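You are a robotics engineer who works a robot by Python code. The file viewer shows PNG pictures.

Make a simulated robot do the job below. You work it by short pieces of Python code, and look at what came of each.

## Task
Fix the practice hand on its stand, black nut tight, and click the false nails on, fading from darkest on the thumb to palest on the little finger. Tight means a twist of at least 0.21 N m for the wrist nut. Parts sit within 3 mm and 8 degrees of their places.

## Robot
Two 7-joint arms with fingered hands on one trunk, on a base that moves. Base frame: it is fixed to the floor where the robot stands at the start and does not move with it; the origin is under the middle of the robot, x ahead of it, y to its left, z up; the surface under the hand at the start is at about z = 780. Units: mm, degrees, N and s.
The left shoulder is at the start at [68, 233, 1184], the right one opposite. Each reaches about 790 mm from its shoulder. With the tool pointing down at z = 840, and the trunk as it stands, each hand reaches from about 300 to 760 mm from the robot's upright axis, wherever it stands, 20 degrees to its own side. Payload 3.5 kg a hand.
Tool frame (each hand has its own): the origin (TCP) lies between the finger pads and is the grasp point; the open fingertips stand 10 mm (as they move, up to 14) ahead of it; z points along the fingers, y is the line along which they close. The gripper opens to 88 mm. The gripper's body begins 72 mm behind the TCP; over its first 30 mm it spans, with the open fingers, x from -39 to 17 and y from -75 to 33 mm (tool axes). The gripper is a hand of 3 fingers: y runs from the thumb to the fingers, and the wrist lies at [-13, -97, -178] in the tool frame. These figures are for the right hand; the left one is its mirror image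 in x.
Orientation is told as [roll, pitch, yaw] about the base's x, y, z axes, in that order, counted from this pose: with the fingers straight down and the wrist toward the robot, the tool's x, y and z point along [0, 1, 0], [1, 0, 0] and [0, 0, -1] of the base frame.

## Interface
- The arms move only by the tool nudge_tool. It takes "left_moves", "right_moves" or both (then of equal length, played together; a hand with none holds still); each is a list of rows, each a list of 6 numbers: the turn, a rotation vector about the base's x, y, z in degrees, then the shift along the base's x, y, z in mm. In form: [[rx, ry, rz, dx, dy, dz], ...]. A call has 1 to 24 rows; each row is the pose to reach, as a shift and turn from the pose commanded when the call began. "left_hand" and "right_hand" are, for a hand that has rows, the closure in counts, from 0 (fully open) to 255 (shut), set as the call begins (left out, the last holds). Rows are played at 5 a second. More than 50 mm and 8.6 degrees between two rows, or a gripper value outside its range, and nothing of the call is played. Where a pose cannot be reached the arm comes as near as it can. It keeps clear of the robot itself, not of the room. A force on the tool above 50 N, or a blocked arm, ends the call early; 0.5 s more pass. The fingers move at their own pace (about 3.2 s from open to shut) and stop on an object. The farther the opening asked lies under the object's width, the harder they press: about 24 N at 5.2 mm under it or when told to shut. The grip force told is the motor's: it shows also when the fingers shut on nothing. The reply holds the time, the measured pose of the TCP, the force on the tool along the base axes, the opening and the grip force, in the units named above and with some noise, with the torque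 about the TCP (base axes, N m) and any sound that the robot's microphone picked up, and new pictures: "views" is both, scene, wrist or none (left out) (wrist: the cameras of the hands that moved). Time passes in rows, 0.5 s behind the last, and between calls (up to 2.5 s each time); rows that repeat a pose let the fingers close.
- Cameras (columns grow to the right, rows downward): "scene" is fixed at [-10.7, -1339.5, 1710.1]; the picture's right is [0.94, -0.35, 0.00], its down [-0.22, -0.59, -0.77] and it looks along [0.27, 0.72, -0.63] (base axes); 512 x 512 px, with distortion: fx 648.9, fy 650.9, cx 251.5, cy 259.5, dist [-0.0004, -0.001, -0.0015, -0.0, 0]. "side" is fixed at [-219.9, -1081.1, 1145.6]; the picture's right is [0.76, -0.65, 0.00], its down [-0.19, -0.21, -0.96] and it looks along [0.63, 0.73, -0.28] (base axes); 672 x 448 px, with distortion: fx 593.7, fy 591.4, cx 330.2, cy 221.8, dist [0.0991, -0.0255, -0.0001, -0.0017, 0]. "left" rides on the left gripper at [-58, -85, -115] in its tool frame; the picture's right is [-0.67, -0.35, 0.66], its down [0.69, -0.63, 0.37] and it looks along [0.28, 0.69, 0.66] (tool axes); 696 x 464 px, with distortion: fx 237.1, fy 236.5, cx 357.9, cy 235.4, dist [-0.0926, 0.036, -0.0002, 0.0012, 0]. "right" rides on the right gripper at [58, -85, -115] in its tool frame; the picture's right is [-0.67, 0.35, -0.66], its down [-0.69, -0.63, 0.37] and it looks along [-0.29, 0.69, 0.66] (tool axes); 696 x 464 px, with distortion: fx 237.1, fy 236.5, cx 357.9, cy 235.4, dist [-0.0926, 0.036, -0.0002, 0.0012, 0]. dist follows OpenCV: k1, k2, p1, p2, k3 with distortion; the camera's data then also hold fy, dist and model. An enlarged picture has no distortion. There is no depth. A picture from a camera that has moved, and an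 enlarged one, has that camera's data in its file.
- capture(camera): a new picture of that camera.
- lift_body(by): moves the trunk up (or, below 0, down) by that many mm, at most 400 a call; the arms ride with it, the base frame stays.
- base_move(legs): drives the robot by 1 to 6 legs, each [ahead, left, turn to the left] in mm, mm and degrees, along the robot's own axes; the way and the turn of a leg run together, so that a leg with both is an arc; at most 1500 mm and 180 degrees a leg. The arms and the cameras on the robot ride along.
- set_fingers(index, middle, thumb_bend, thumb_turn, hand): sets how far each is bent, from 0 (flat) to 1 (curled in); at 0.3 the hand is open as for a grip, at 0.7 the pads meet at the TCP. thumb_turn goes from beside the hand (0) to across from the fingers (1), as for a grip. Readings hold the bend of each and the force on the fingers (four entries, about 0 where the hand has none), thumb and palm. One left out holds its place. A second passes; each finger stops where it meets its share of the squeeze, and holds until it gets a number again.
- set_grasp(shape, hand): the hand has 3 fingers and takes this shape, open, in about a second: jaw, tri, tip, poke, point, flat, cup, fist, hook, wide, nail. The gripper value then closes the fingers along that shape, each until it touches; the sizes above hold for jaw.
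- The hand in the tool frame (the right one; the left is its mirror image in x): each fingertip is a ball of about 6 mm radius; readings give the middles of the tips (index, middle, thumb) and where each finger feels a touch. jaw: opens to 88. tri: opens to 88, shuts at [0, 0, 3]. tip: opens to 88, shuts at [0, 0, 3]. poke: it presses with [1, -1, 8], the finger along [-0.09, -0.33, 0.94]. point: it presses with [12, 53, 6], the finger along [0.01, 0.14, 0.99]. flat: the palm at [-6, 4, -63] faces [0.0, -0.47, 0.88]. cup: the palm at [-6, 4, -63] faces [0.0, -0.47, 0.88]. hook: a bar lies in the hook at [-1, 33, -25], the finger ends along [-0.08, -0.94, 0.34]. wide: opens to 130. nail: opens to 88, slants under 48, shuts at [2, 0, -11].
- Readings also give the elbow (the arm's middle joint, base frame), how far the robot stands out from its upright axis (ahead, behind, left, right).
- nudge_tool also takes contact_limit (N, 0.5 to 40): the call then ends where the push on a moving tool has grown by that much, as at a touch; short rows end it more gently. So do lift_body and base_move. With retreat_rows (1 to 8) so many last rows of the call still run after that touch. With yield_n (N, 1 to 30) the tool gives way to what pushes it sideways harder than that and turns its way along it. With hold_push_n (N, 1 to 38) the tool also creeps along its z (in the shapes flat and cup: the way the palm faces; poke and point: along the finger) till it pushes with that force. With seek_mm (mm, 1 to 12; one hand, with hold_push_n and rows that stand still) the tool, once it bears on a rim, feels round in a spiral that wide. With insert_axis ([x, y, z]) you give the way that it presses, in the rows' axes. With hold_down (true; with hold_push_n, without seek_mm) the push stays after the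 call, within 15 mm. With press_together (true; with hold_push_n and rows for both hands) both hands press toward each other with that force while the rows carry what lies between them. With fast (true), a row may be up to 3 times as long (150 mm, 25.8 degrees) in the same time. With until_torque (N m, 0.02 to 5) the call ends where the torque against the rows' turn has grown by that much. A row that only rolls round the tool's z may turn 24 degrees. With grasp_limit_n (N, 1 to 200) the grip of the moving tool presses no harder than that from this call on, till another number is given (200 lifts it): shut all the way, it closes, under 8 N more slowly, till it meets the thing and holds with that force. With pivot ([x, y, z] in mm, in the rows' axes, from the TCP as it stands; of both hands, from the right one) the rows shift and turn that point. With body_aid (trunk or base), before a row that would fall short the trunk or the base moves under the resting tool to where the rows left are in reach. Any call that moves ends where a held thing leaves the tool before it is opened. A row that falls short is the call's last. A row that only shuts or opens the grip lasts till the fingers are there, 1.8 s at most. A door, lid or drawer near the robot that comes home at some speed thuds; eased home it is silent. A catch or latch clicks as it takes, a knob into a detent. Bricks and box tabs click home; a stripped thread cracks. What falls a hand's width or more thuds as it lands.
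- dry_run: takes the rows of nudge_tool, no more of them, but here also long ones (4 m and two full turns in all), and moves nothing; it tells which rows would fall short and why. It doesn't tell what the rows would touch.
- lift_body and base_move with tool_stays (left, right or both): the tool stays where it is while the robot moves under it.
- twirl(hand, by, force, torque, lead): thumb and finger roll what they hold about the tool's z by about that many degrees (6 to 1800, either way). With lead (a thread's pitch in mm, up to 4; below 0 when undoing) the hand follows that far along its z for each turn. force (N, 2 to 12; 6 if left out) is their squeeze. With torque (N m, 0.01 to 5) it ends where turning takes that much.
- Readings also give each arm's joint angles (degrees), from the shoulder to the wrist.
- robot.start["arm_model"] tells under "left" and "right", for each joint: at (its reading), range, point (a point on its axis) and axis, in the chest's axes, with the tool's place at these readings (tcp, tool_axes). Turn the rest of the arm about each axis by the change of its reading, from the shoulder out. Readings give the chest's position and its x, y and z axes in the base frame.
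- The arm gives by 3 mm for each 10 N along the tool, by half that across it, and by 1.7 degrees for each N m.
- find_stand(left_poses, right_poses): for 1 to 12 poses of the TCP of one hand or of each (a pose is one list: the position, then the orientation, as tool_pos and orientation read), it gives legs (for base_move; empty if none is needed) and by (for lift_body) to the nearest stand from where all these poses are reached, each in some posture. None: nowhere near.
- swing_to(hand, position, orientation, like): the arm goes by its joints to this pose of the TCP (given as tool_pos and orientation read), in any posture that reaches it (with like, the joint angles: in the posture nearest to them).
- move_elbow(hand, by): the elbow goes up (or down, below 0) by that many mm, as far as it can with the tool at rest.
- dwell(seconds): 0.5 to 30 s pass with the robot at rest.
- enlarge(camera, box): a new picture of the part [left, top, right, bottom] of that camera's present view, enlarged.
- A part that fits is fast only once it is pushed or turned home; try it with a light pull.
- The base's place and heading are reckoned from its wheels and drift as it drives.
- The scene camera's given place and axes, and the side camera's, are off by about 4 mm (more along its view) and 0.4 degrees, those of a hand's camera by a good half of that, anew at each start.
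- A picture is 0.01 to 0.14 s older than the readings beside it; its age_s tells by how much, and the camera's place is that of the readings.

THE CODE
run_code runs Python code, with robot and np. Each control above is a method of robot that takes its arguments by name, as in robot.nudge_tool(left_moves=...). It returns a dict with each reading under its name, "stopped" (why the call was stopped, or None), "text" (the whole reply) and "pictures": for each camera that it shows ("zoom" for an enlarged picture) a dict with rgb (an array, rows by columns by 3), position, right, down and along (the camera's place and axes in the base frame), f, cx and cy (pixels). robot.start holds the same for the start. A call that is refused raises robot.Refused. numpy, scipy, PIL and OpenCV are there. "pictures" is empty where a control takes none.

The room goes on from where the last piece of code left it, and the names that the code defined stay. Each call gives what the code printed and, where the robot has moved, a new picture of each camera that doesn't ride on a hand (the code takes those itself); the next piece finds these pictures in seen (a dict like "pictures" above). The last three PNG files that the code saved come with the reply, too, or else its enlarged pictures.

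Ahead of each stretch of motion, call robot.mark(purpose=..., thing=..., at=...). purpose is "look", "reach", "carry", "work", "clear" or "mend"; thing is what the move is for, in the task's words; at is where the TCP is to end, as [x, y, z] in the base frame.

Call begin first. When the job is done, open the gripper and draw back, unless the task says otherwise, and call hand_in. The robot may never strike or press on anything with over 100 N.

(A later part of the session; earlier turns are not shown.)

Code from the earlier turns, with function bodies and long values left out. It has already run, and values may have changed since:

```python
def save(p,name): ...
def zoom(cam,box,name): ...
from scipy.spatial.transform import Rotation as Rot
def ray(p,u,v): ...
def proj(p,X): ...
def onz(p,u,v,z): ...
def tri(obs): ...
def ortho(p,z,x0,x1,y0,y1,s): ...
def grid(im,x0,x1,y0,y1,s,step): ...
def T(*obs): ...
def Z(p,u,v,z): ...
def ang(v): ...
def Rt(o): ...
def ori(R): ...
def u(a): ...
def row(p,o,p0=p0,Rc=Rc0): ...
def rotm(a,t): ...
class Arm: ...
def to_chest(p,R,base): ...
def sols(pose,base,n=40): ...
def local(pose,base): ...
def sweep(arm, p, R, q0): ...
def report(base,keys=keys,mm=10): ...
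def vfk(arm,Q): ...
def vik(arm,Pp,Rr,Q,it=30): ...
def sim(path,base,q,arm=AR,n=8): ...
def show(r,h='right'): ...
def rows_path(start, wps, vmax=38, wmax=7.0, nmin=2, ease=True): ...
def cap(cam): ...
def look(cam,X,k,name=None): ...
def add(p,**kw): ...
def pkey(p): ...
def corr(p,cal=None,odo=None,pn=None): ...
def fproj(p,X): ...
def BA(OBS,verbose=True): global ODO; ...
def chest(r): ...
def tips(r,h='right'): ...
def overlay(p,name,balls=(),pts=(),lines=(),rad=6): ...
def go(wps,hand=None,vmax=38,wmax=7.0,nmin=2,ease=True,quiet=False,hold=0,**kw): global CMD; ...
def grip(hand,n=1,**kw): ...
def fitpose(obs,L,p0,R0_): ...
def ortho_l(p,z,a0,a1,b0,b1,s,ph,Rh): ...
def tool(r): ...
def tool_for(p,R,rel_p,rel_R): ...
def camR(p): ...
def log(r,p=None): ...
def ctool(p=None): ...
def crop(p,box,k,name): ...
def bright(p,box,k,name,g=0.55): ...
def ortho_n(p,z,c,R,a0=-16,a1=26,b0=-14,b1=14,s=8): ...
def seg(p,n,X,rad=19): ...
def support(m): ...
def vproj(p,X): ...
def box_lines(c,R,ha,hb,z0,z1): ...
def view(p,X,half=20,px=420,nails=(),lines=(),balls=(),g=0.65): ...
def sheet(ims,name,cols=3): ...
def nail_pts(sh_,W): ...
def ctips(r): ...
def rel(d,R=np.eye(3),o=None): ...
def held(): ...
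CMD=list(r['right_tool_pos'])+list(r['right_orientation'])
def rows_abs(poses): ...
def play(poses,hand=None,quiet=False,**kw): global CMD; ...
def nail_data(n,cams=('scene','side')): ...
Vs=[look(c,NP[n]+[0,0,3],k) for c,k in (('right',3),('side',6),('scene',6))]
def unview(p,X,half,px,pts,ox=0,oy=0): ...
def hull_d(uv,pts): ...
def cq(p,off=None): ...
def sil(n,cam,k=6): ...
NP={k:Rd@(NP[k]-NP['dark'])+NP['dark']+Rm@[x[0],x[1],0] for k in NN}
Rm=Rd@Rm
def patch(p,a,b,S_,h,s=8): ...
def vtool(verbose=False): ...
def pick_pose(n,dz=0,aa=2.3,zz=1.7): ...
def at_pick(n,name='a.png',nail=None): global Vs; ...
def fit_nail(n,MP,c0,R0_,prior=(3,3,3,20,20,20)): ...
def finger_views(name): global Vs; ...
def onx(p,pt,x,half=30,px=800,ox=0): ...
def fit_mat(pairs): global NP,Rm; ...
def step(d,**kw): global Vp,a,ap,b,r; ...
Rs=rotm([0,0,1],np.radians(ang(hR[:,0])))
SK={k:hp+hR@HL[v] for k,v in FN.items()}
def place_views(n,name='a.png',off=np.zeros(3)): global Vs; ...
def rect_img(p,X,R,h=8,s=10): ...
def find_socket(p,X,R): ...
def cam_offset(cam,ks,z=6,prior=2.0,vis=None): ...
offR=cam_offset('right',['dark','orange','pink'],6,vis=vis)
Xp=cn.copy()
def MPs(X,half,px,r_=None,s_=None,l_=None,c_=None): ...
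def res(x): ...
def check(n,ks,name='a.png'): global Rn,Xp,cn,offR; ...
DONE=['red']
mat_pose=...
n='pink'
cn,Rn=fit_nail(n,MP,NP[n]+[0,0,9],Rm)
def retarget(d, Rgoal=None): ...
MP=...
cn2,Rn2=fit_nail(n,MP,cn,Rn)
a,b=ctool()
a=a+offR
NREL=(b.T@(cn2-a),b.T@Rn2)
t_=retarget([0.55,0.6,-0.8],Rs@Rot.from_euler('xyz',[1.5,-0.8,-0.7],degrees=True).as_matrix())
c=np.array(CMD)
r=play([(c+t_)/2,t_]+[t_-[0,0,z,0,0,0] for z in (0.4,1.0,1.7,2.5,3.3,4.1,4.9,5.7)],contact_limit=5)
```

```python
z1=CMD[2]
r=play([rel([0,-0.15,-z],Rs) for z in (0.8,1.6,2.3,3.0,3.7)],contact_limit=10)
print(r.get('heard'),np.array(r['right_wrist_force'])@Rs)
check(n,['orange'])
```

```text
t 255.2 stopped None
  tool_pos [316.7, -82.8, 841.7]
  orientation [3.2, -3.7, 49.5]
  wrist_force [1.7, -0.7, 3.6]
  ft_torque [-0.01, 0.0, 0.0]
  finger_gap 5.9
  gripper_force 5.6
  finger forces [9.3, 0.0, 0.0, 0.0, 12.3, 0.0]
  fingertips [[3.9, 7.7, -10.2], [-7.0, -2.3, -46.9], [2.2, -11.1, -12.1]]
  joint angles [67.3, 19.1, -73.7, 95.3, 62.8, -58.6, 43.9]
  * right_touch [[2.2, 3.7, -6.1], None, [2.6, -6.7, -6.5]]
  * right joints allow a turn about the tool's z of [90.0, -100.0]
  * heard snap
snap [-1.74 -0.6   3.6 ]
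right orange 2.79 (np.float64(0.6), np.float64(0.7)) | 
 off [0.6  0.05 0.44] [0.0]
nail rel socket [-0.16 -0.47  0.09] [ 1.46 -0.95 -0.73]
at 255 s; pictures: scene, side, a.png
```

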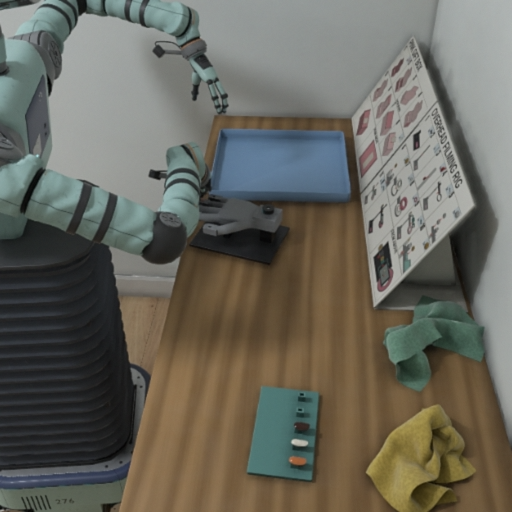

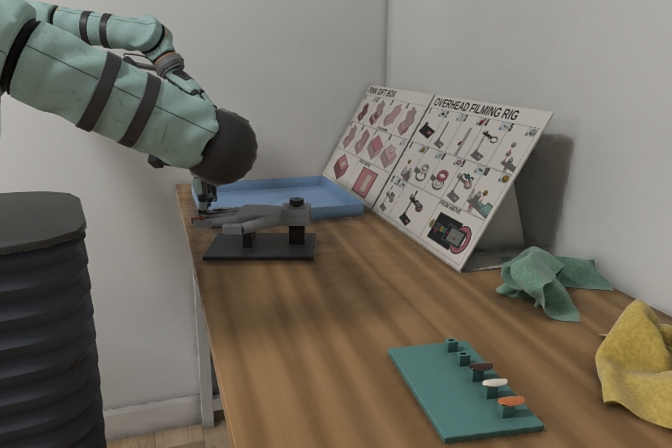

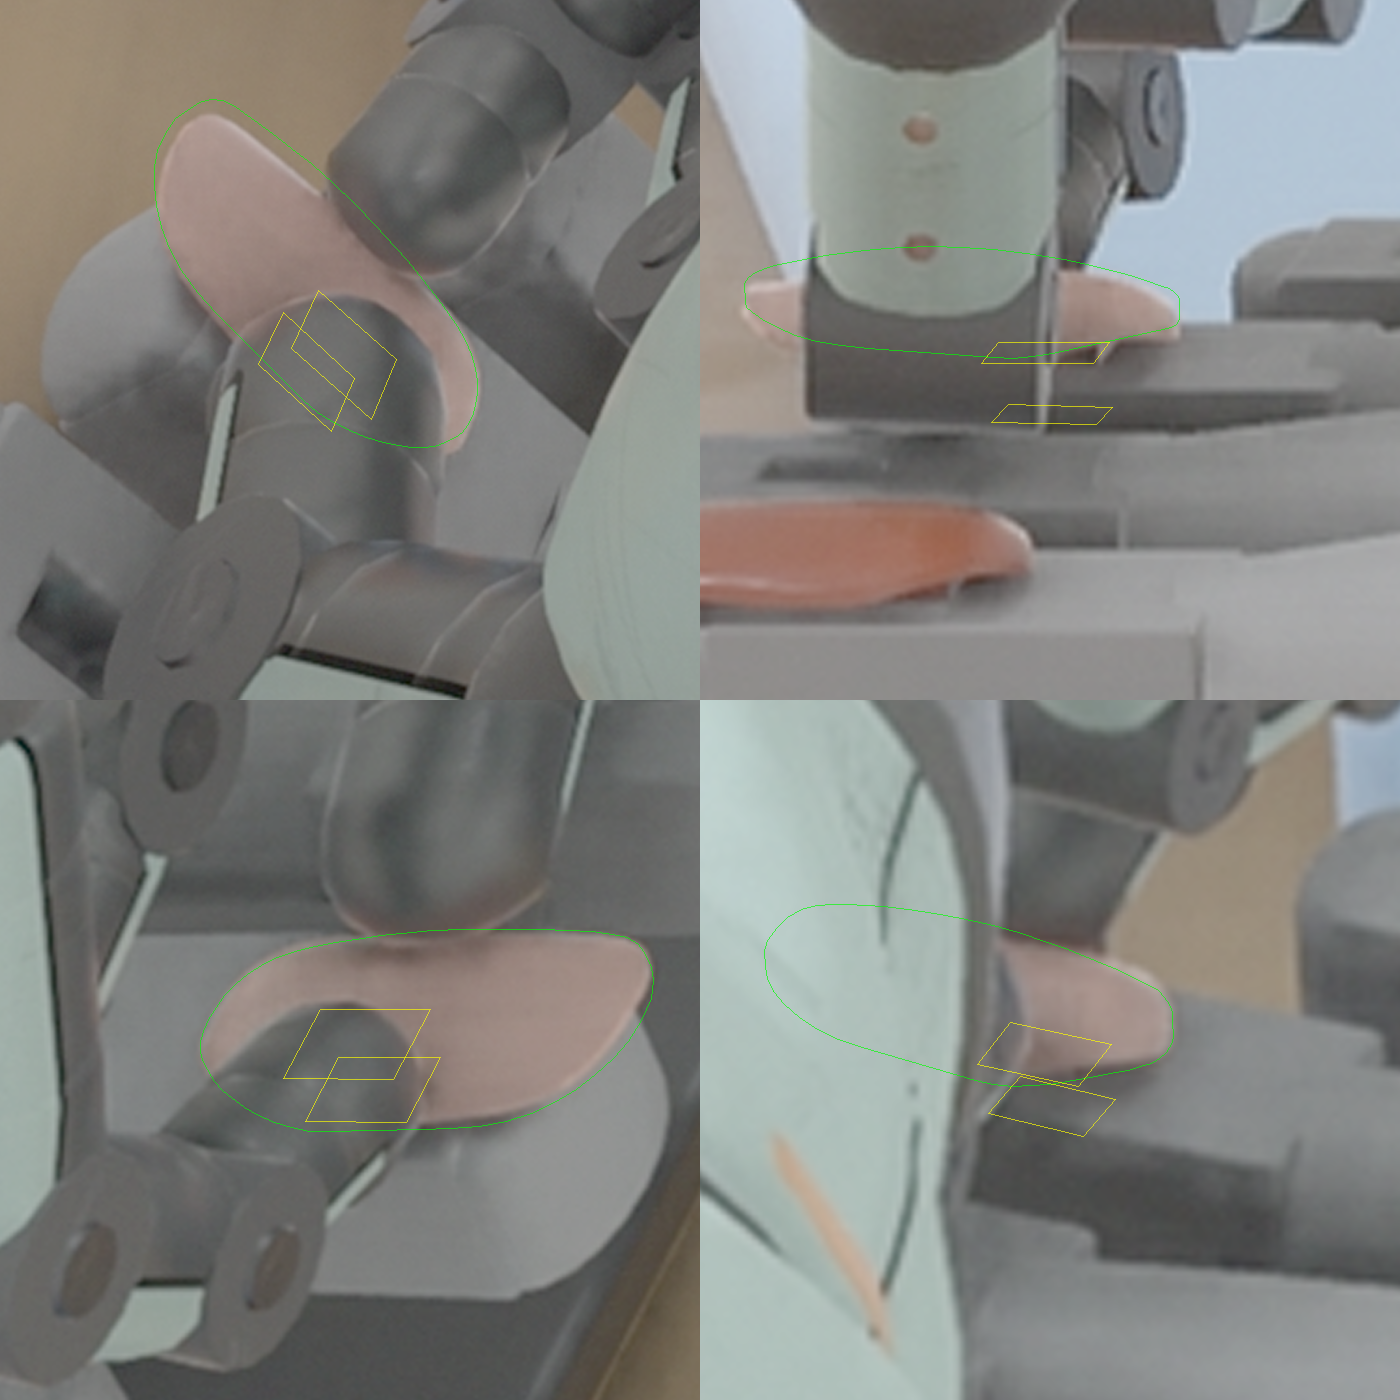

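```python
r=play([rel([-0.2,0,z],Rs) for z in (1.0,1.8,2.3,2.6,2.6,2.6)])
print(r.get('heard'),np.array(r['right_wrist_force'])@Rs)
```

```text
t 256.5 stopped None
  tool_pos [316.7, -83.0, 841.9]
  orientation [3.3, -3.6, 49.6]
  wrist_force [0.4, 3.4, -0.4]
  ft_torque [-0.04, -0.04, -0.01]
  finger_gap 5.3
  gripper_force 5.4
  finger forces [9.8, 0.1, 0.1, 0.0, 11.5, 0.0]
  fingertips [[3.9, 7.7, -10.2], [-7.0, -2.3, -46.9], [3.2, -11.1, -11.8]]
  joint angles [67.4, 19.3, -73.7, 95.3, 63.0, -58.6, 43.8]
  * left_mean force [-0.09, 0.27, -0.25]
  * right_mean force [-0.43, 3.59, -0.71]
  * right_touch [[1.3, 3.8, -6.0], None, [3.9, -6.3, -7.2]]
  * right joints allow a turn about the tool's z of [90.0, -100.0]
None [ 1.94 -2.82 -0.4 ]
at 257 s; pictures: scene, side
```

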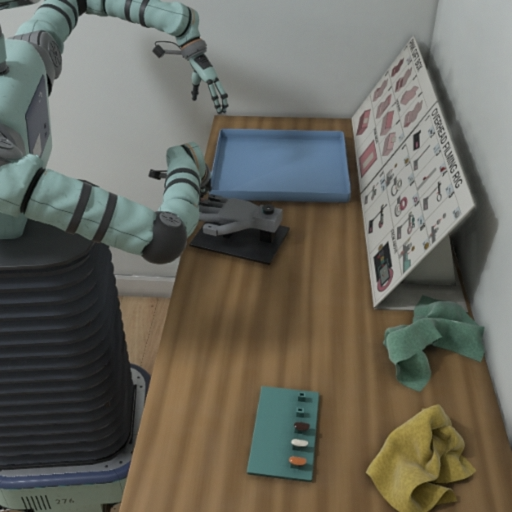

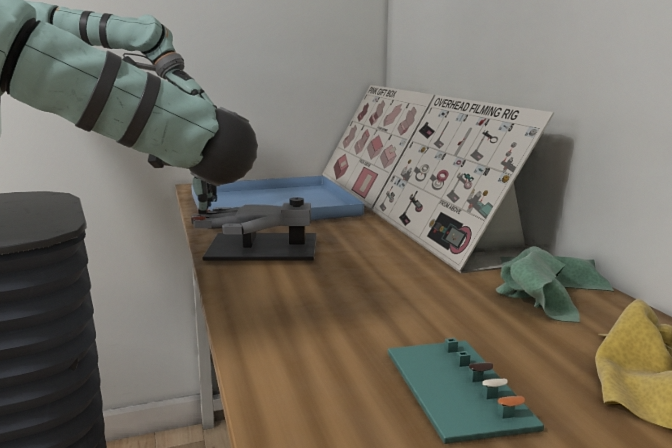

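```python
robot.mark(purpose='clear',thing='pink false nail',at=[float(v) for v in np.array(CMD[:3])+[0,0,24]])
r=play([rel([0,0.3,-0.6])]*3,hand=195)
print(r.get('heard'))
DONE.append('pink'); NREL_pink=NREL
check(n,['orange'])
fit_mat([(k,c) for k in ('orange','white','dark') for c in ('scene','side')])
print(NP,np.degrees(np.arctan2(Rm[1,0],Rm[0,0])))
sheet([view(look(c,NP[k]+[0,0,3],6),NP[k]+[0,0,3],half=26,px=480,nails=[(k,NP[k],Rm)],lines=box_lines(NP[k],Rm,6.5,5.5,-14,-14)) for c in ('side','scene') for k in ('dark','white','orange')],'b.png')
```

```text
t 258.4 stopped None
  tool_pos [316.2, -82.2, 842.7]
  orientation [3.3, -3.6, 49.5]
  wrist_force [0.3, -0.1, 4.3]
  ft_torque [-0.08, 0.03, -0.04]
  finger_gap 25.2
  gripper_force 0.1
  finger forces [0.0, 0.1, 0.1, 0.1, 3.3, 0.0]
  fingertips [[2.1, 17.7, -9.3], [-6.6, -2.4, -39.8], [0.7, -19.8, -11.6]]
  joint angles [67.4, 19.1, -73.7, 95.3, 63.0, -58.8, 43.9]
  * left_mean force [0.06, -0.43, 0.32]
  * right_mean force [1.0, 1.72, 2.27]
  * right_touch [None, None, [-2.7, -22.5, -5.8]]
  * right joints allow a turn about the tool's z of [90.0, -100.0]
None
right orange 3.68 (np.float64(0.8), np.float64(-0.7)) | 
 off [ 0.18 -1.04 -0.06] [0.0]
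nail rel socket [0.27 0.13 1.3 ] [ 1.61 -1.01 -0.69]
mat [-0.01  0.02 -0.02] 4
{'orange': array([ 257.92, -789.33,  802.  ]), 'white': array([ 274.16, -759.63,  802.  ]), 'dark': array([ 290.47, -729.86,  802.  ]), 'pink': array([ 306.68, -700.04,  802.  ]), 'red': array([ 322.84, -670.19,  802.  ])} -28.40060086279347
at 258 s; pictures: scene, side, a.png, b.png
```

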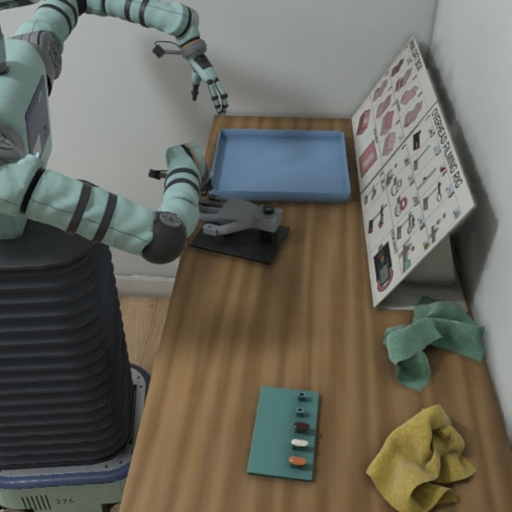

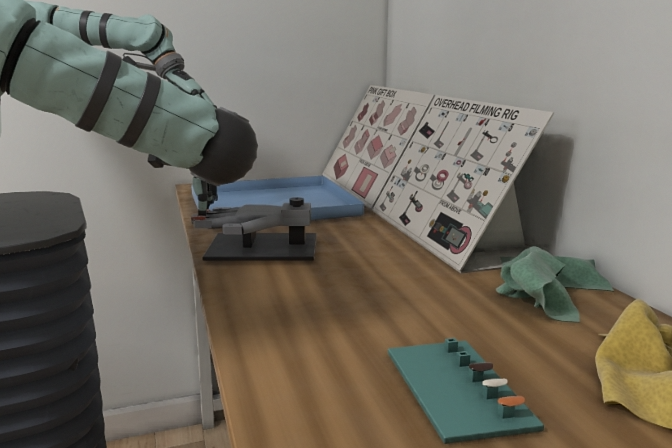

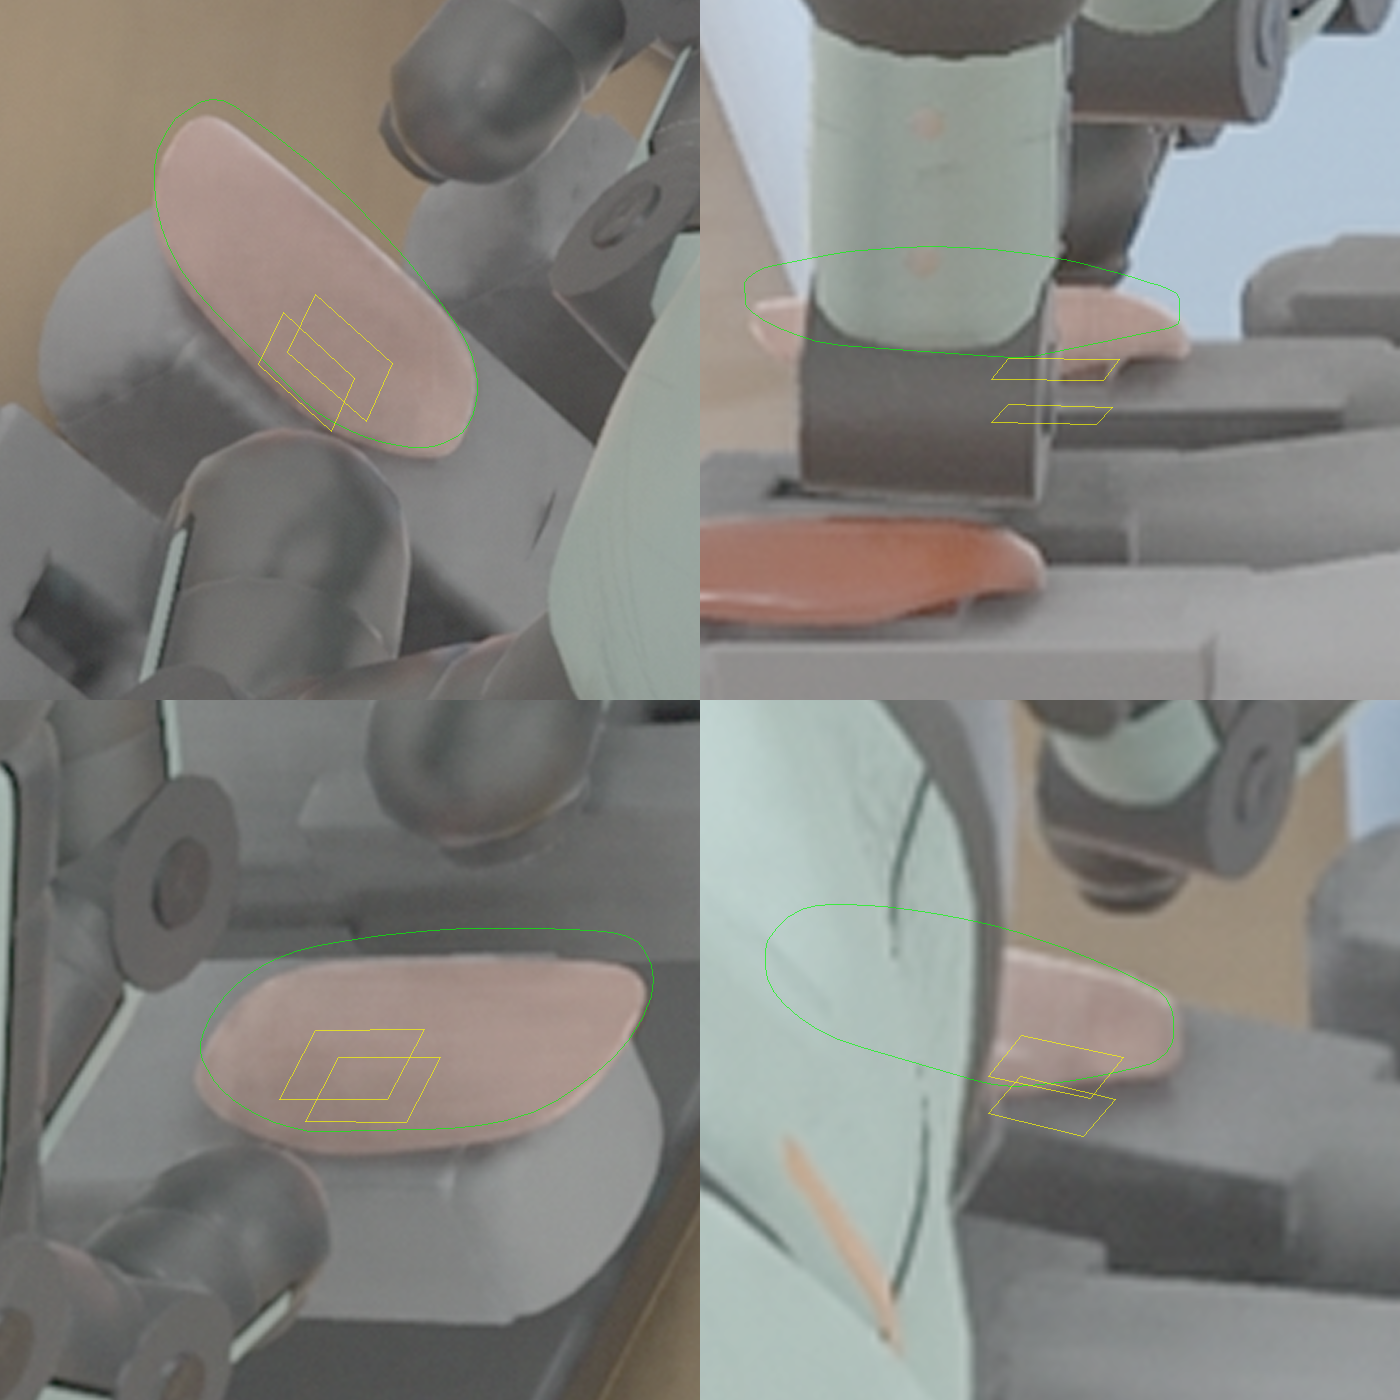

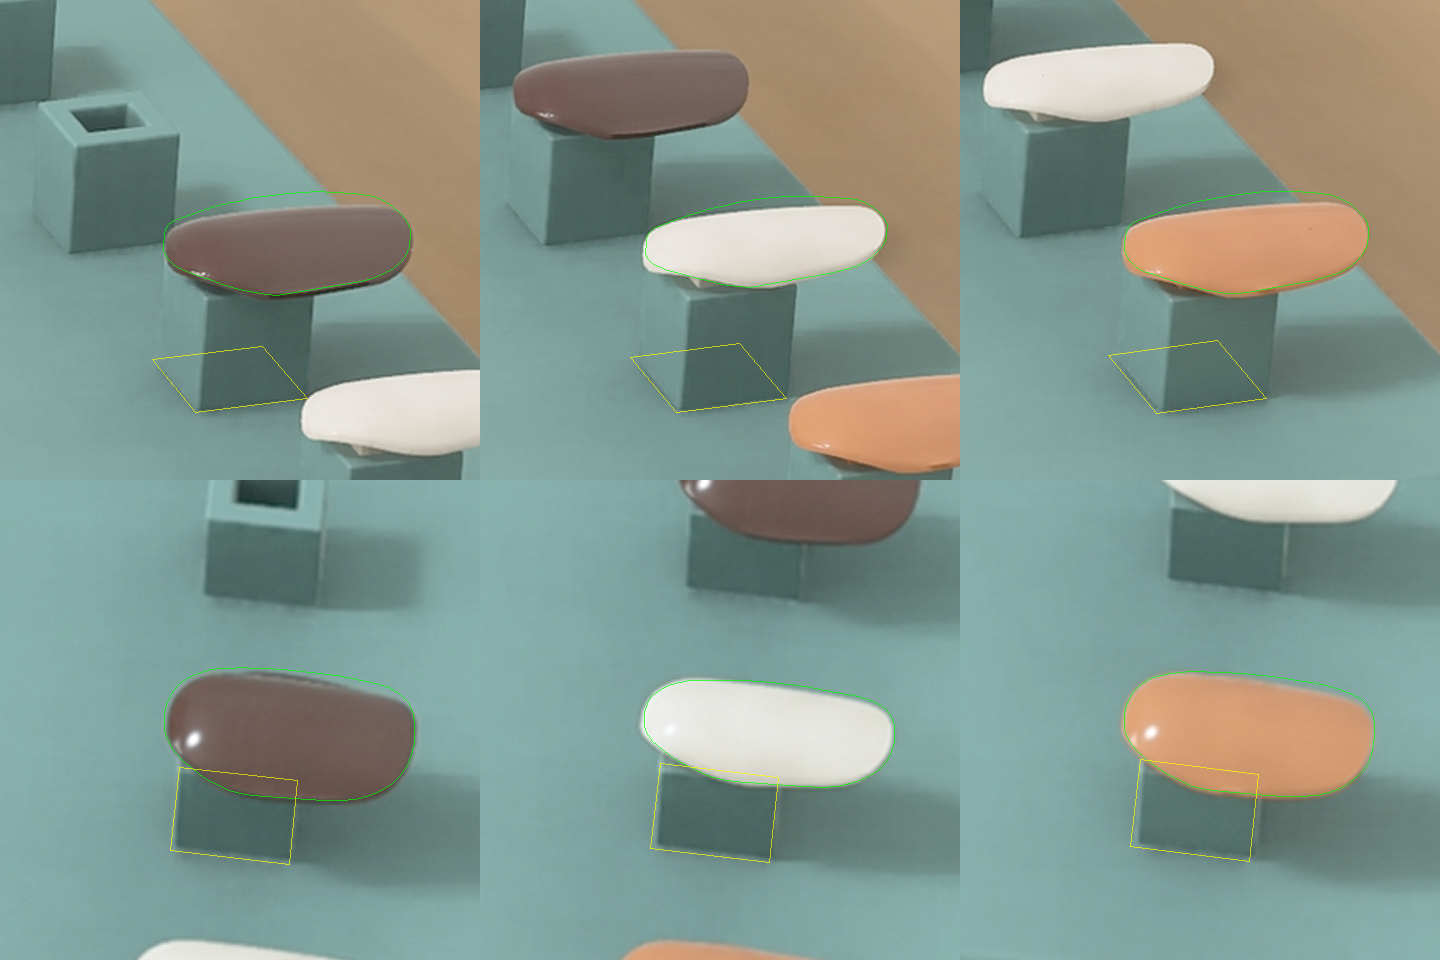

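```python
r=play([rel([0,0,z]) for z in (3,10,22)],quiet=True)
print(r.get('heard'))
n='dark'
tg=mat_pose(n,[1.7,-1.4,9]); c=np.array(CMD)
robot.mark(purpose='reach',thing='darkest false nail',at=[float(v) for v in mat_pose(n,[1.7,-1.4,-7])[:3]])
wps=[c+[-2,-25,18,-1,0.5,-8],[300,-260,886,.2,-1.8,4],[295,-510,866,.2,-1.8,-62],tg+[3,18,18,0,0,5],tg]
print(len(rows_path(CMD,wps,40,8.0)[0]))
r=go(wps,vmax=40,wmax=8.0,hand=197)
a,b,e=at_pick(n)
```

```text
None
23
t 265.1 stopped None
  tool_pos [292.6, -730.7, 813.1]
  orientation [0.2, -1.9, -118.7]
  wrist_force [0.0, -0.3, -0.3]
  ft_torque [-0.03, -0.03, -0.01]
  finger_gap 19.7
  gripper_force 0.0
  finger forces [0.0, 0.1, 0.0, 0.1, 0.0, 0.1]
  fingertips [[1.5, 16.5, -11.1], [-7.3, -3.2, -38.4], [1.5, -16.1, -11.7]]
  joint angles [57.2, 50.2, -53.2, 53.8, 77.0, -115.2, 155.7]
  * right joints allow a turn about the tool's z of [20.0, -100.0]
tcp [ 292.12 -730.65  813.54] [   0.25   -1.85 -118.75] cmd [ 290.3 -731.1  810.     0.2   -1.8 -118.5] PINCH at [1.85 0.68 8.32]
at 265 s; pictures: scene, side, a.png
```

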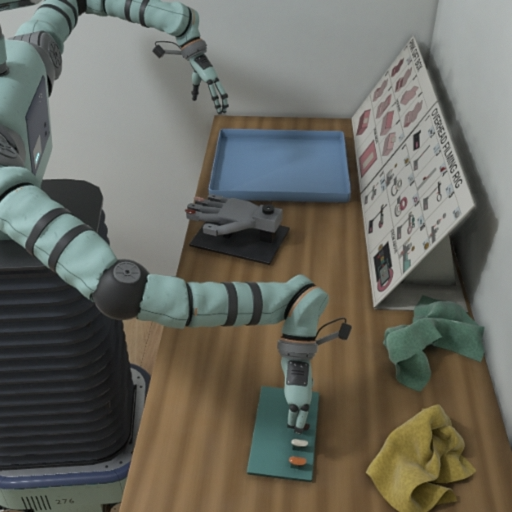

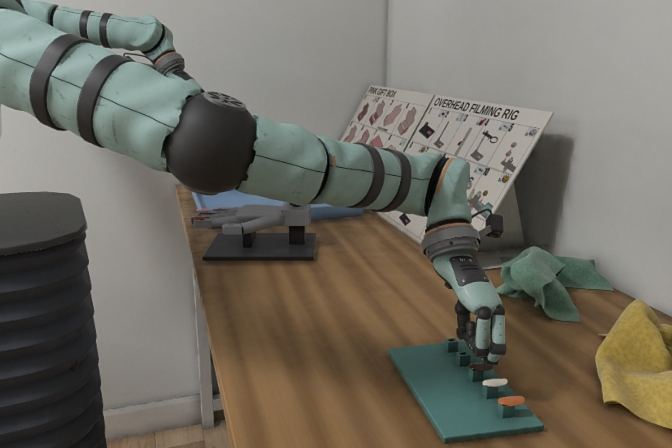

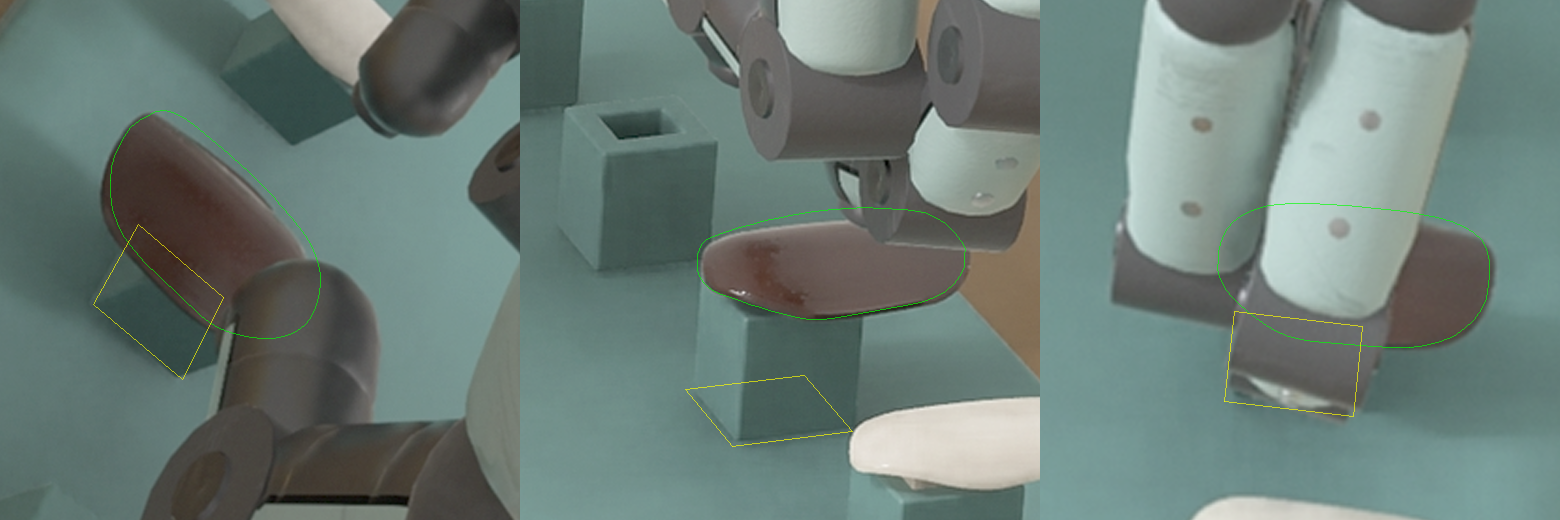

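```python
r=go(mat_pose(n,[1.9,-0.7,-1]),vmax=3.5,contact_limit=3)
a,b,e=at_pick(n); print((a-NP[n])@Rm)
```

```text
t 266.3 stopped None
  tool_pos [291.9, -731.6, 801.5]
  orientation [0.2, -1.9, -118.7]
  wrist_force [0.4, 0.1, 0.1]
  ft_torque [-0.01, -0.02, -0.01]
  finger_gap 19.7
  gripper_force 0.1
  finger forces [0.0, 0.0, 0.1, 0.1, 0.0, 0.0]
  fingertips [[1.5, 16.5, -11.1], [-7.3, -3.2, -38.4], [1.5, -16.1, -11.7]]
  joint angles [56.9, 48.7, -53.8, 51.2, 75.1, -112.4, 154.1]
  * right joints allow a turn about the tool's z of [20.0, -90.0]
tcp [ 292.56 -730.58  801.11] [   0.17   -1.95 -118.66] cmd [ 290.8 -730.6  800.     0.2   -1.8 -118.5] PINCH at [ 2.2   0.95 -4.11]
[ 2.19  0.35 -0.89]
at 266 s; pictures: scene, side, a.png
```

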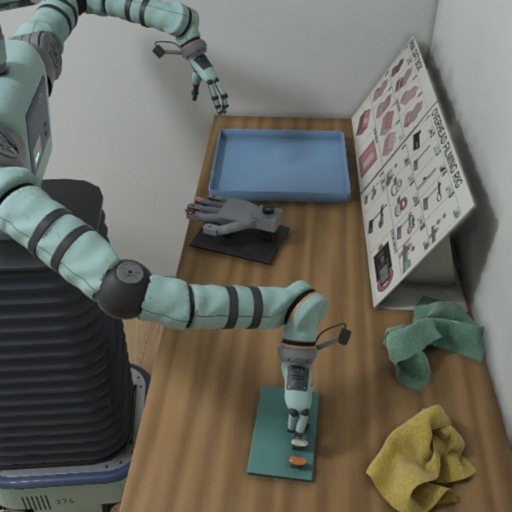

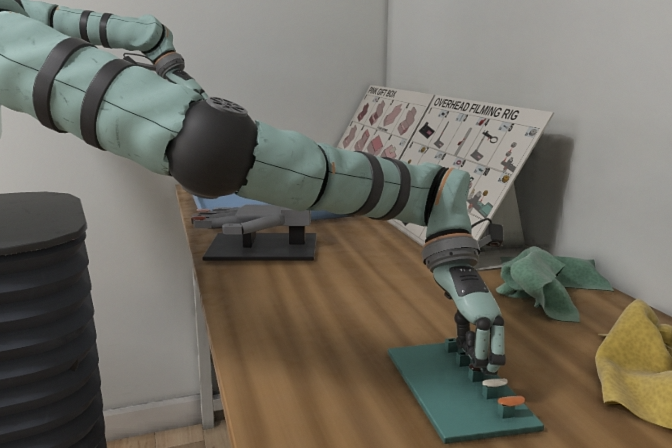

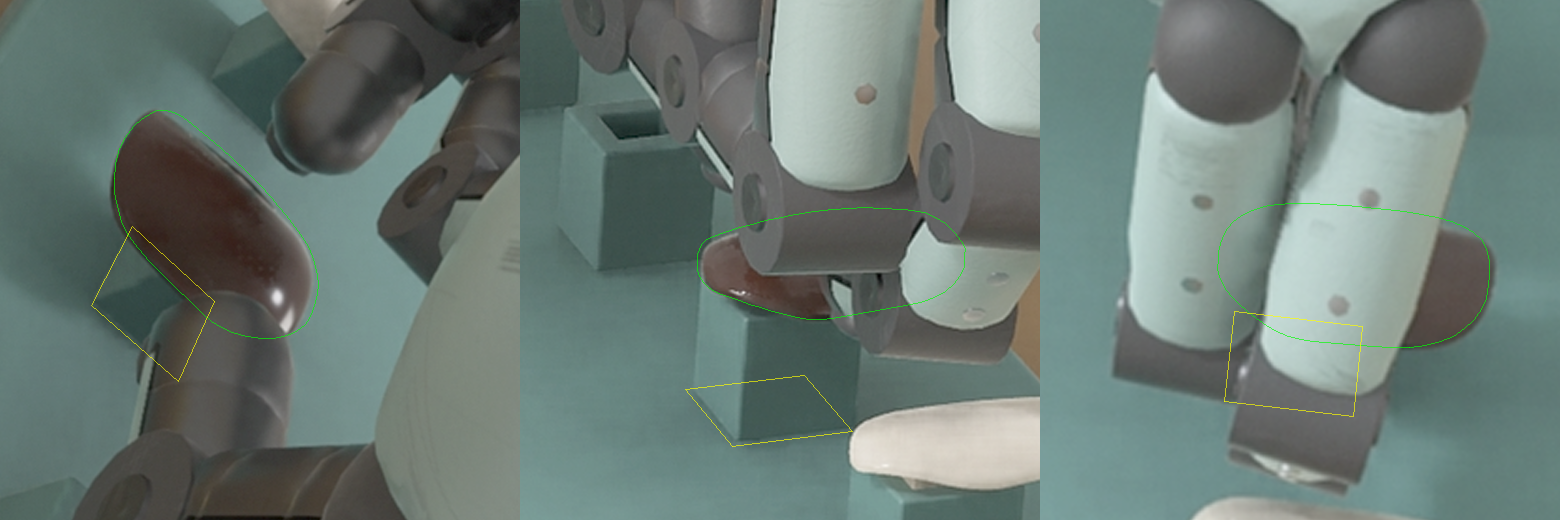

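```python
r=go([mat_pose(n,[1.8,-1.2,-3.5]),mat_pose(n,[1.8,-1.7,-7])],vmax=2.2,contact_limit=4)
a,b,e=at_pick(n); print((a-NP[n])@Rm)
```

```text
t 267.5 stopped None
  tool_pos [293.3, -731.2, 794.8]
  orientation [0.3, -2.1, -118.7]
  wrist_force [-0.1, 0.4, 4.1]
  ft_torque [-0.11, 0.06, -0.04]
  finger_gap 20.2
  gripper_force 0.1
  finger forces [3.5, 0.0, 0.1, 0.0, 0.0, 0.0]
  fingertips [[1.5, 16.5, -11.1], [-7.3, -3.2, -38.4], [1.5, -16.1, -11.7]]
  joint angles [56.9, 47.9, -54.1, 49.6, 74.0, -110.8, 153.2]
  * right_touch [[0.0, 30.8, -10.0], None, None]
  * right joints allow a turn about the tool's z of [20.0, -90.0]
tcp [ 292.27 -731.72  795.9 ] [   0.29   -2.06 -118.64] cmd [ 290.2 -731.4  794.     0.2   -1.8 -118.5] PINCH at [ 2.5  -0.2  -9.32]
[ 2.48 -0.78 -6.1 ]
at 268 s; pictures: scene, side, a.png
```

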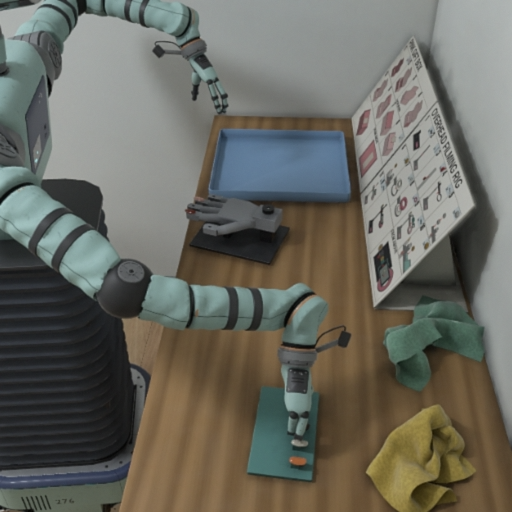

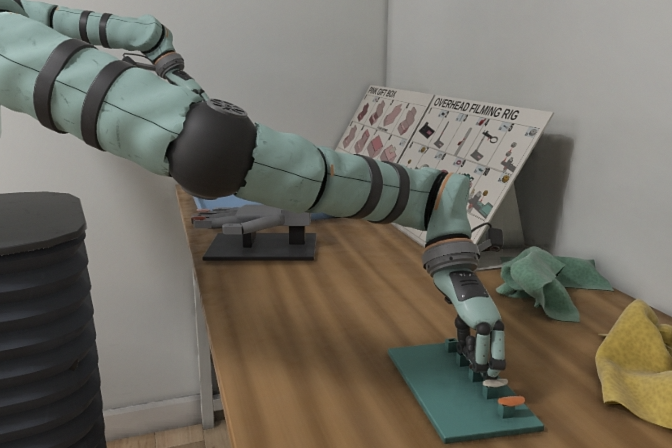

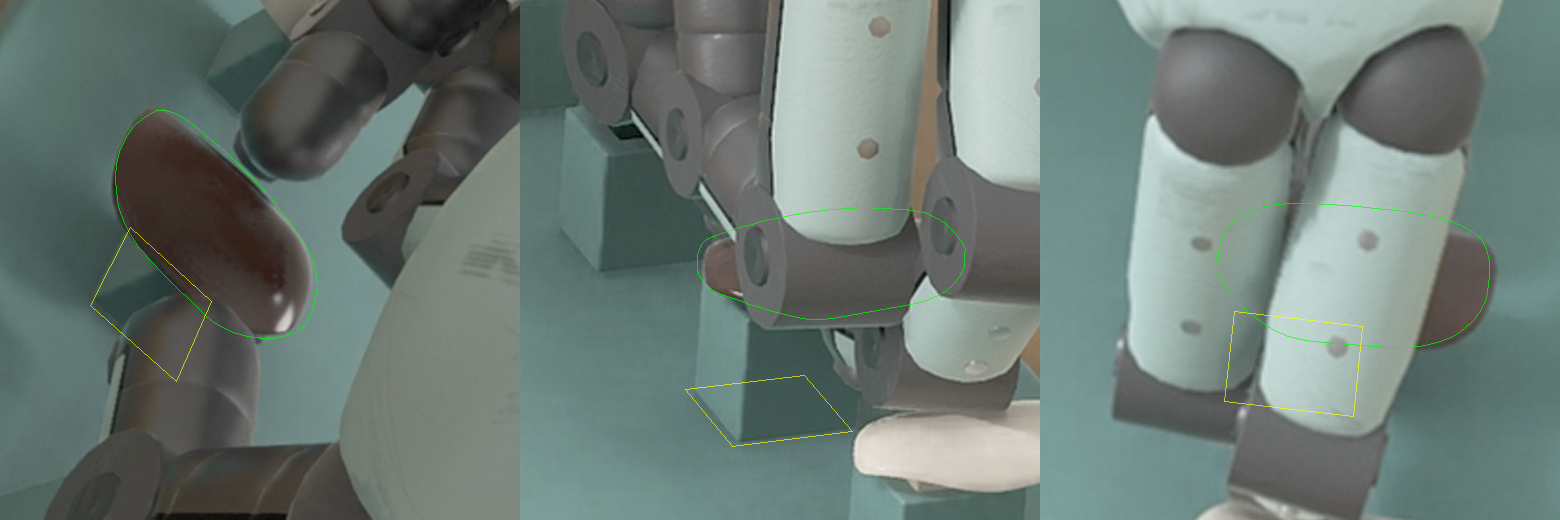

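```python
r=play([rel([0,0,0.6])]*4,hand=255,grasp_limit_n=7)
a,b,e=at_pick(n); print((a-NP[n])@Rm, np.array(r['right_wrist_force'])@Rm)
```

```text
t 268.9 stopped None
  tool_pos [292.6, -732.7, 794.2]
  orientation [0.2, -1.9, -118.7]
  wrist_force [-0.3, 1.6, 1.6]
  ft_torque [-0.02, 0.0, -0.01]
  finger_gap 12.4
  gripper_force 3.3
  finger forces [2.4, 0.1, 0.1, 0.1, 2.8, 0.1]
  fingertips [[2.4, 10.9, -10.2], [-7.0, -2.1, -44.9], [2.6, -13.2, -11.5]]
  joint angles [56.9, 48.0, -54.0, 49.5, 74.0, -110.6, 152.9]
  * left_mean force [0.07, 0.22, -0.16]
  * right_mean force [-0.52, 0.84, 1.18]
  * right_touch [[2.6, 7.5, -7.9], None, [2.8, -9.0, -8.7]]
  * right joints allow a turn about the tool's z of [20.0, -90.0]
tcp [ 292.03 -732.57  795.78] [   0.18   -1.91 -118.68] cmd [ 290.2 -731.4  794.6    0.2   -1.8 -118.5] PINCH at [ 2.68 -1.05 -9.45]
[ 2.66 -1.65 -6.22] [-1.02  1.26  1.6 ]
at 269 s; pictures: scene, side, a.png
```

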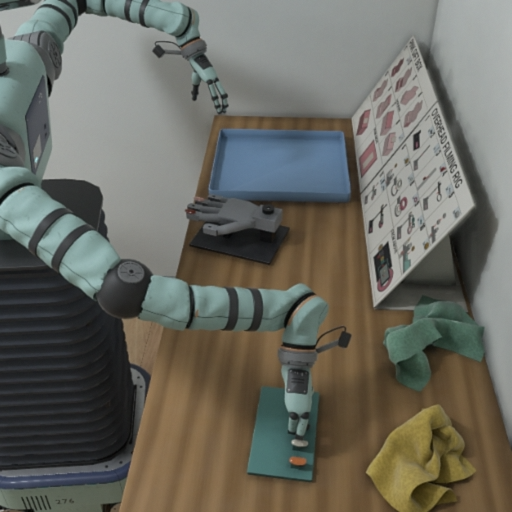

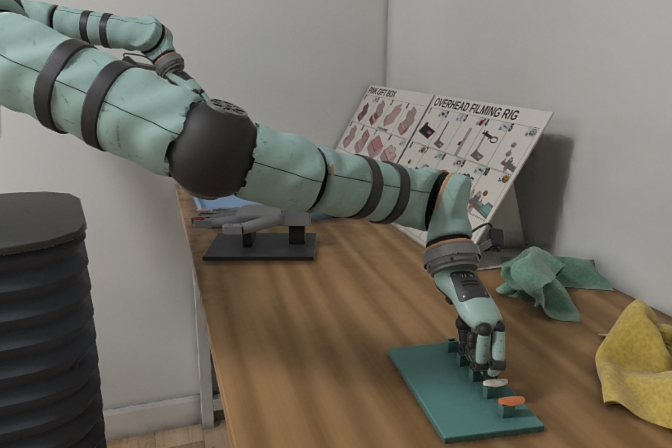

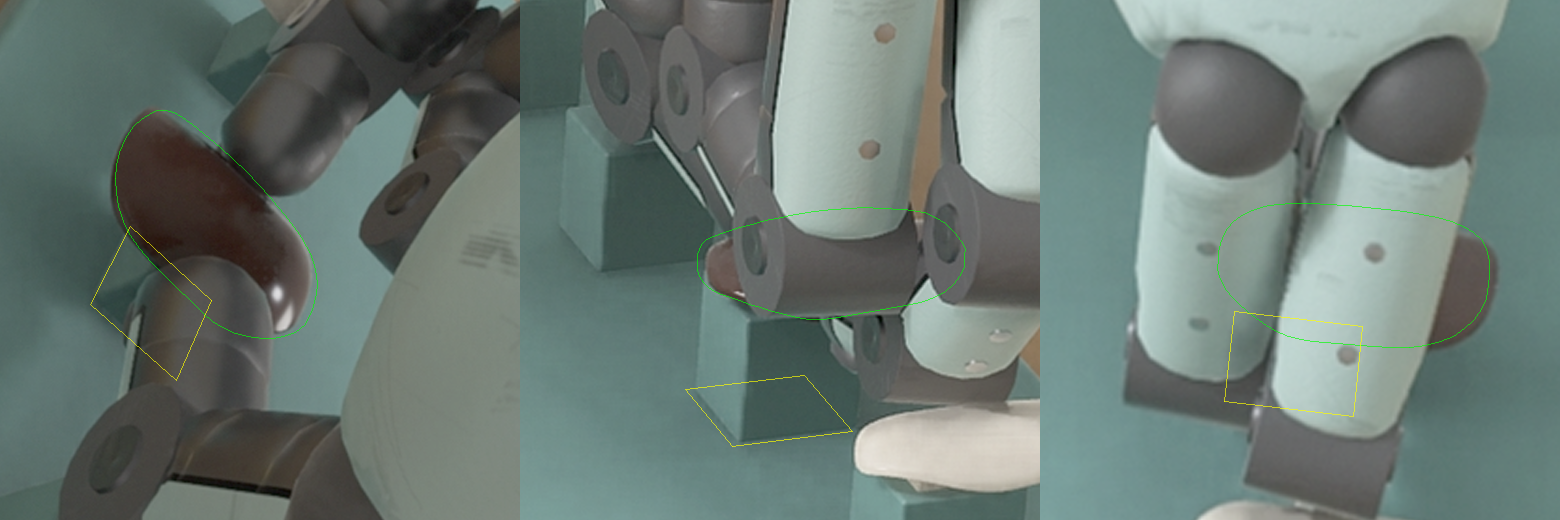

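```python
r=play([rel([-0.2,0.2,z],Rm) for z in (0.4,0.8,1.2,1.5)])
a,b,e=at_pick(n); print((a-NP[n])@Rm, np.array(r['right_wrist_force'])@Rm)
```

```text
t 270.0 stopped None
  tool_pos [290.8, -732.5, 795.6]
  orientation [0.2, -1.9, -118.7]
  wrist_force [-1.5, 1.1, 0.9]
  ft_torque [-0.02, -0.02, -0.02]
  finger_gap 10.3
  gripper_force 3.5
  finger forces [3.3, 0.0, 0.0, 0.0, 3.2, 0.1]
  fingertips [[3.1, 10.6, -11.3], [-7.0, -2.1, -44.9], [2.1, -12.2, -12.2]]
  joint angles [56.8, 48.3, -53.8, 50.3, 74.4, -111.4, 153.4]
  * right_touch [[0.5, 7.5, -5.7], None, [2.7, -9.5, -7.1]]
  * right joints allow a turn about the tool's z of [20.0, -90.0]
tcp [ 291.58 -732.07  797.27] [   0.1    -1.85 -118.67] cmd [ 290.2 -731.1  796.1    0.2   -1.8 -118.5] PINCH at [ 2.05 -0.82 -7.95]
[ 2.04 -1.42 -4.73] [-1.84  0.25  0.9 ]
at 270 s; pictures: scene, side, a.png
```

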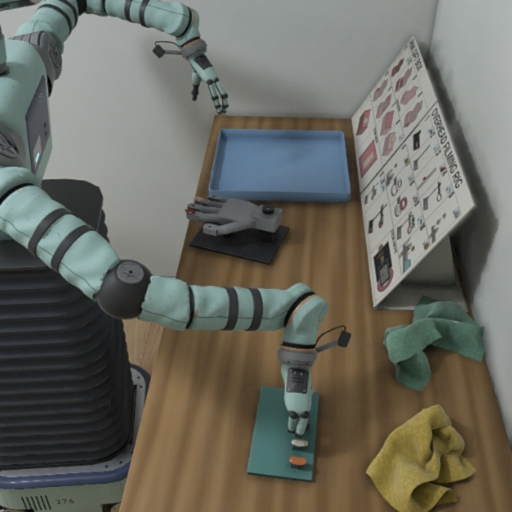

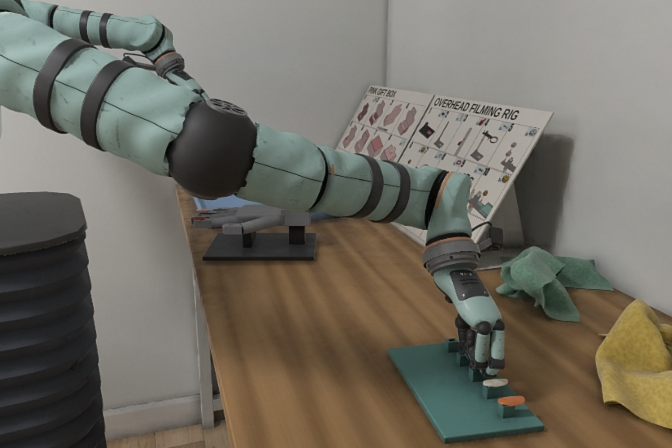

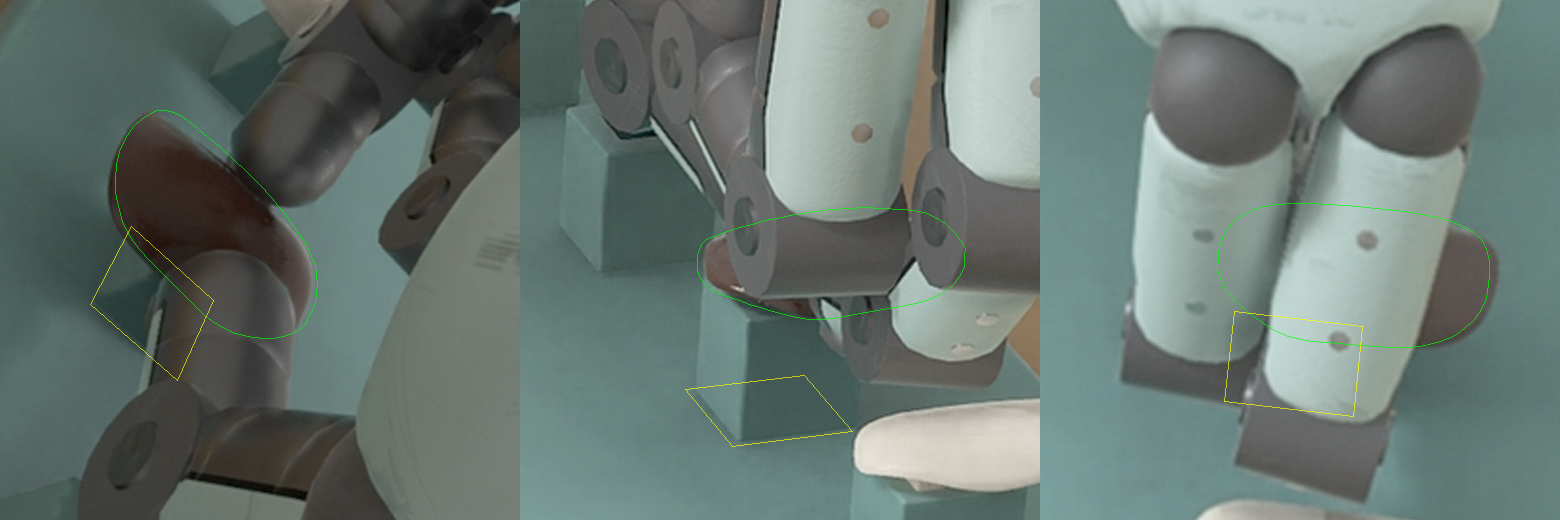

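```python
robot.mark(purpose='carry',thing='darkest false nail',at=[303.,-191.,842.])
r=play([rel([-0.25,0,z],Rm) for z in (0.5,1.0,1.6,2.3,3.1,4.0)])
a,b,e=at_pick(n); print((a-NP[n])@Rm, np.array(r['right_wrist_force'])@Rm)
```

```text
t 271.7 stopped None
  tool_pos [290.8, -732.1, 801.4]
  orientation [0.2, -1.9, -118.7]
  wrist_force [0.7, 1.1, 0.3]
  ft_torque [0.01, 0.0, 0.0]
  finger_gap 8.2
  gripper_force 5.0
  finger forces [7.2, 0.1, 0.0, 0.0, 7.0, 0.0]
  fingertips [[2.3, 10.9, -9.3], [-6.7, -3.4, -46.6], [1.5, -11.8, -10.9]]
  joint angles [56.6, 49.1, -53.4, 51.8, 75.1, -112.6, 154.2]
  * right_touch [[0.5, 6.3, -5.4], None, [4.2, -8.9, -6.0]]
  * right joints allow a turn about the tool's z of [20.0, -90.0]
tcp [ 290.89 -731.53  801.65] [   0.08   -1.77 -118.68] cmd [ 289.9 -731.   800.1    0.2   -1.8 -118.5] PINCH at [ 1.18 -0.67 -3.57]
[ 1.17 -1.27 -0.35] [0.09 1.3  0.3 ]
at 272 s; pictures: scene, side, a.png
```

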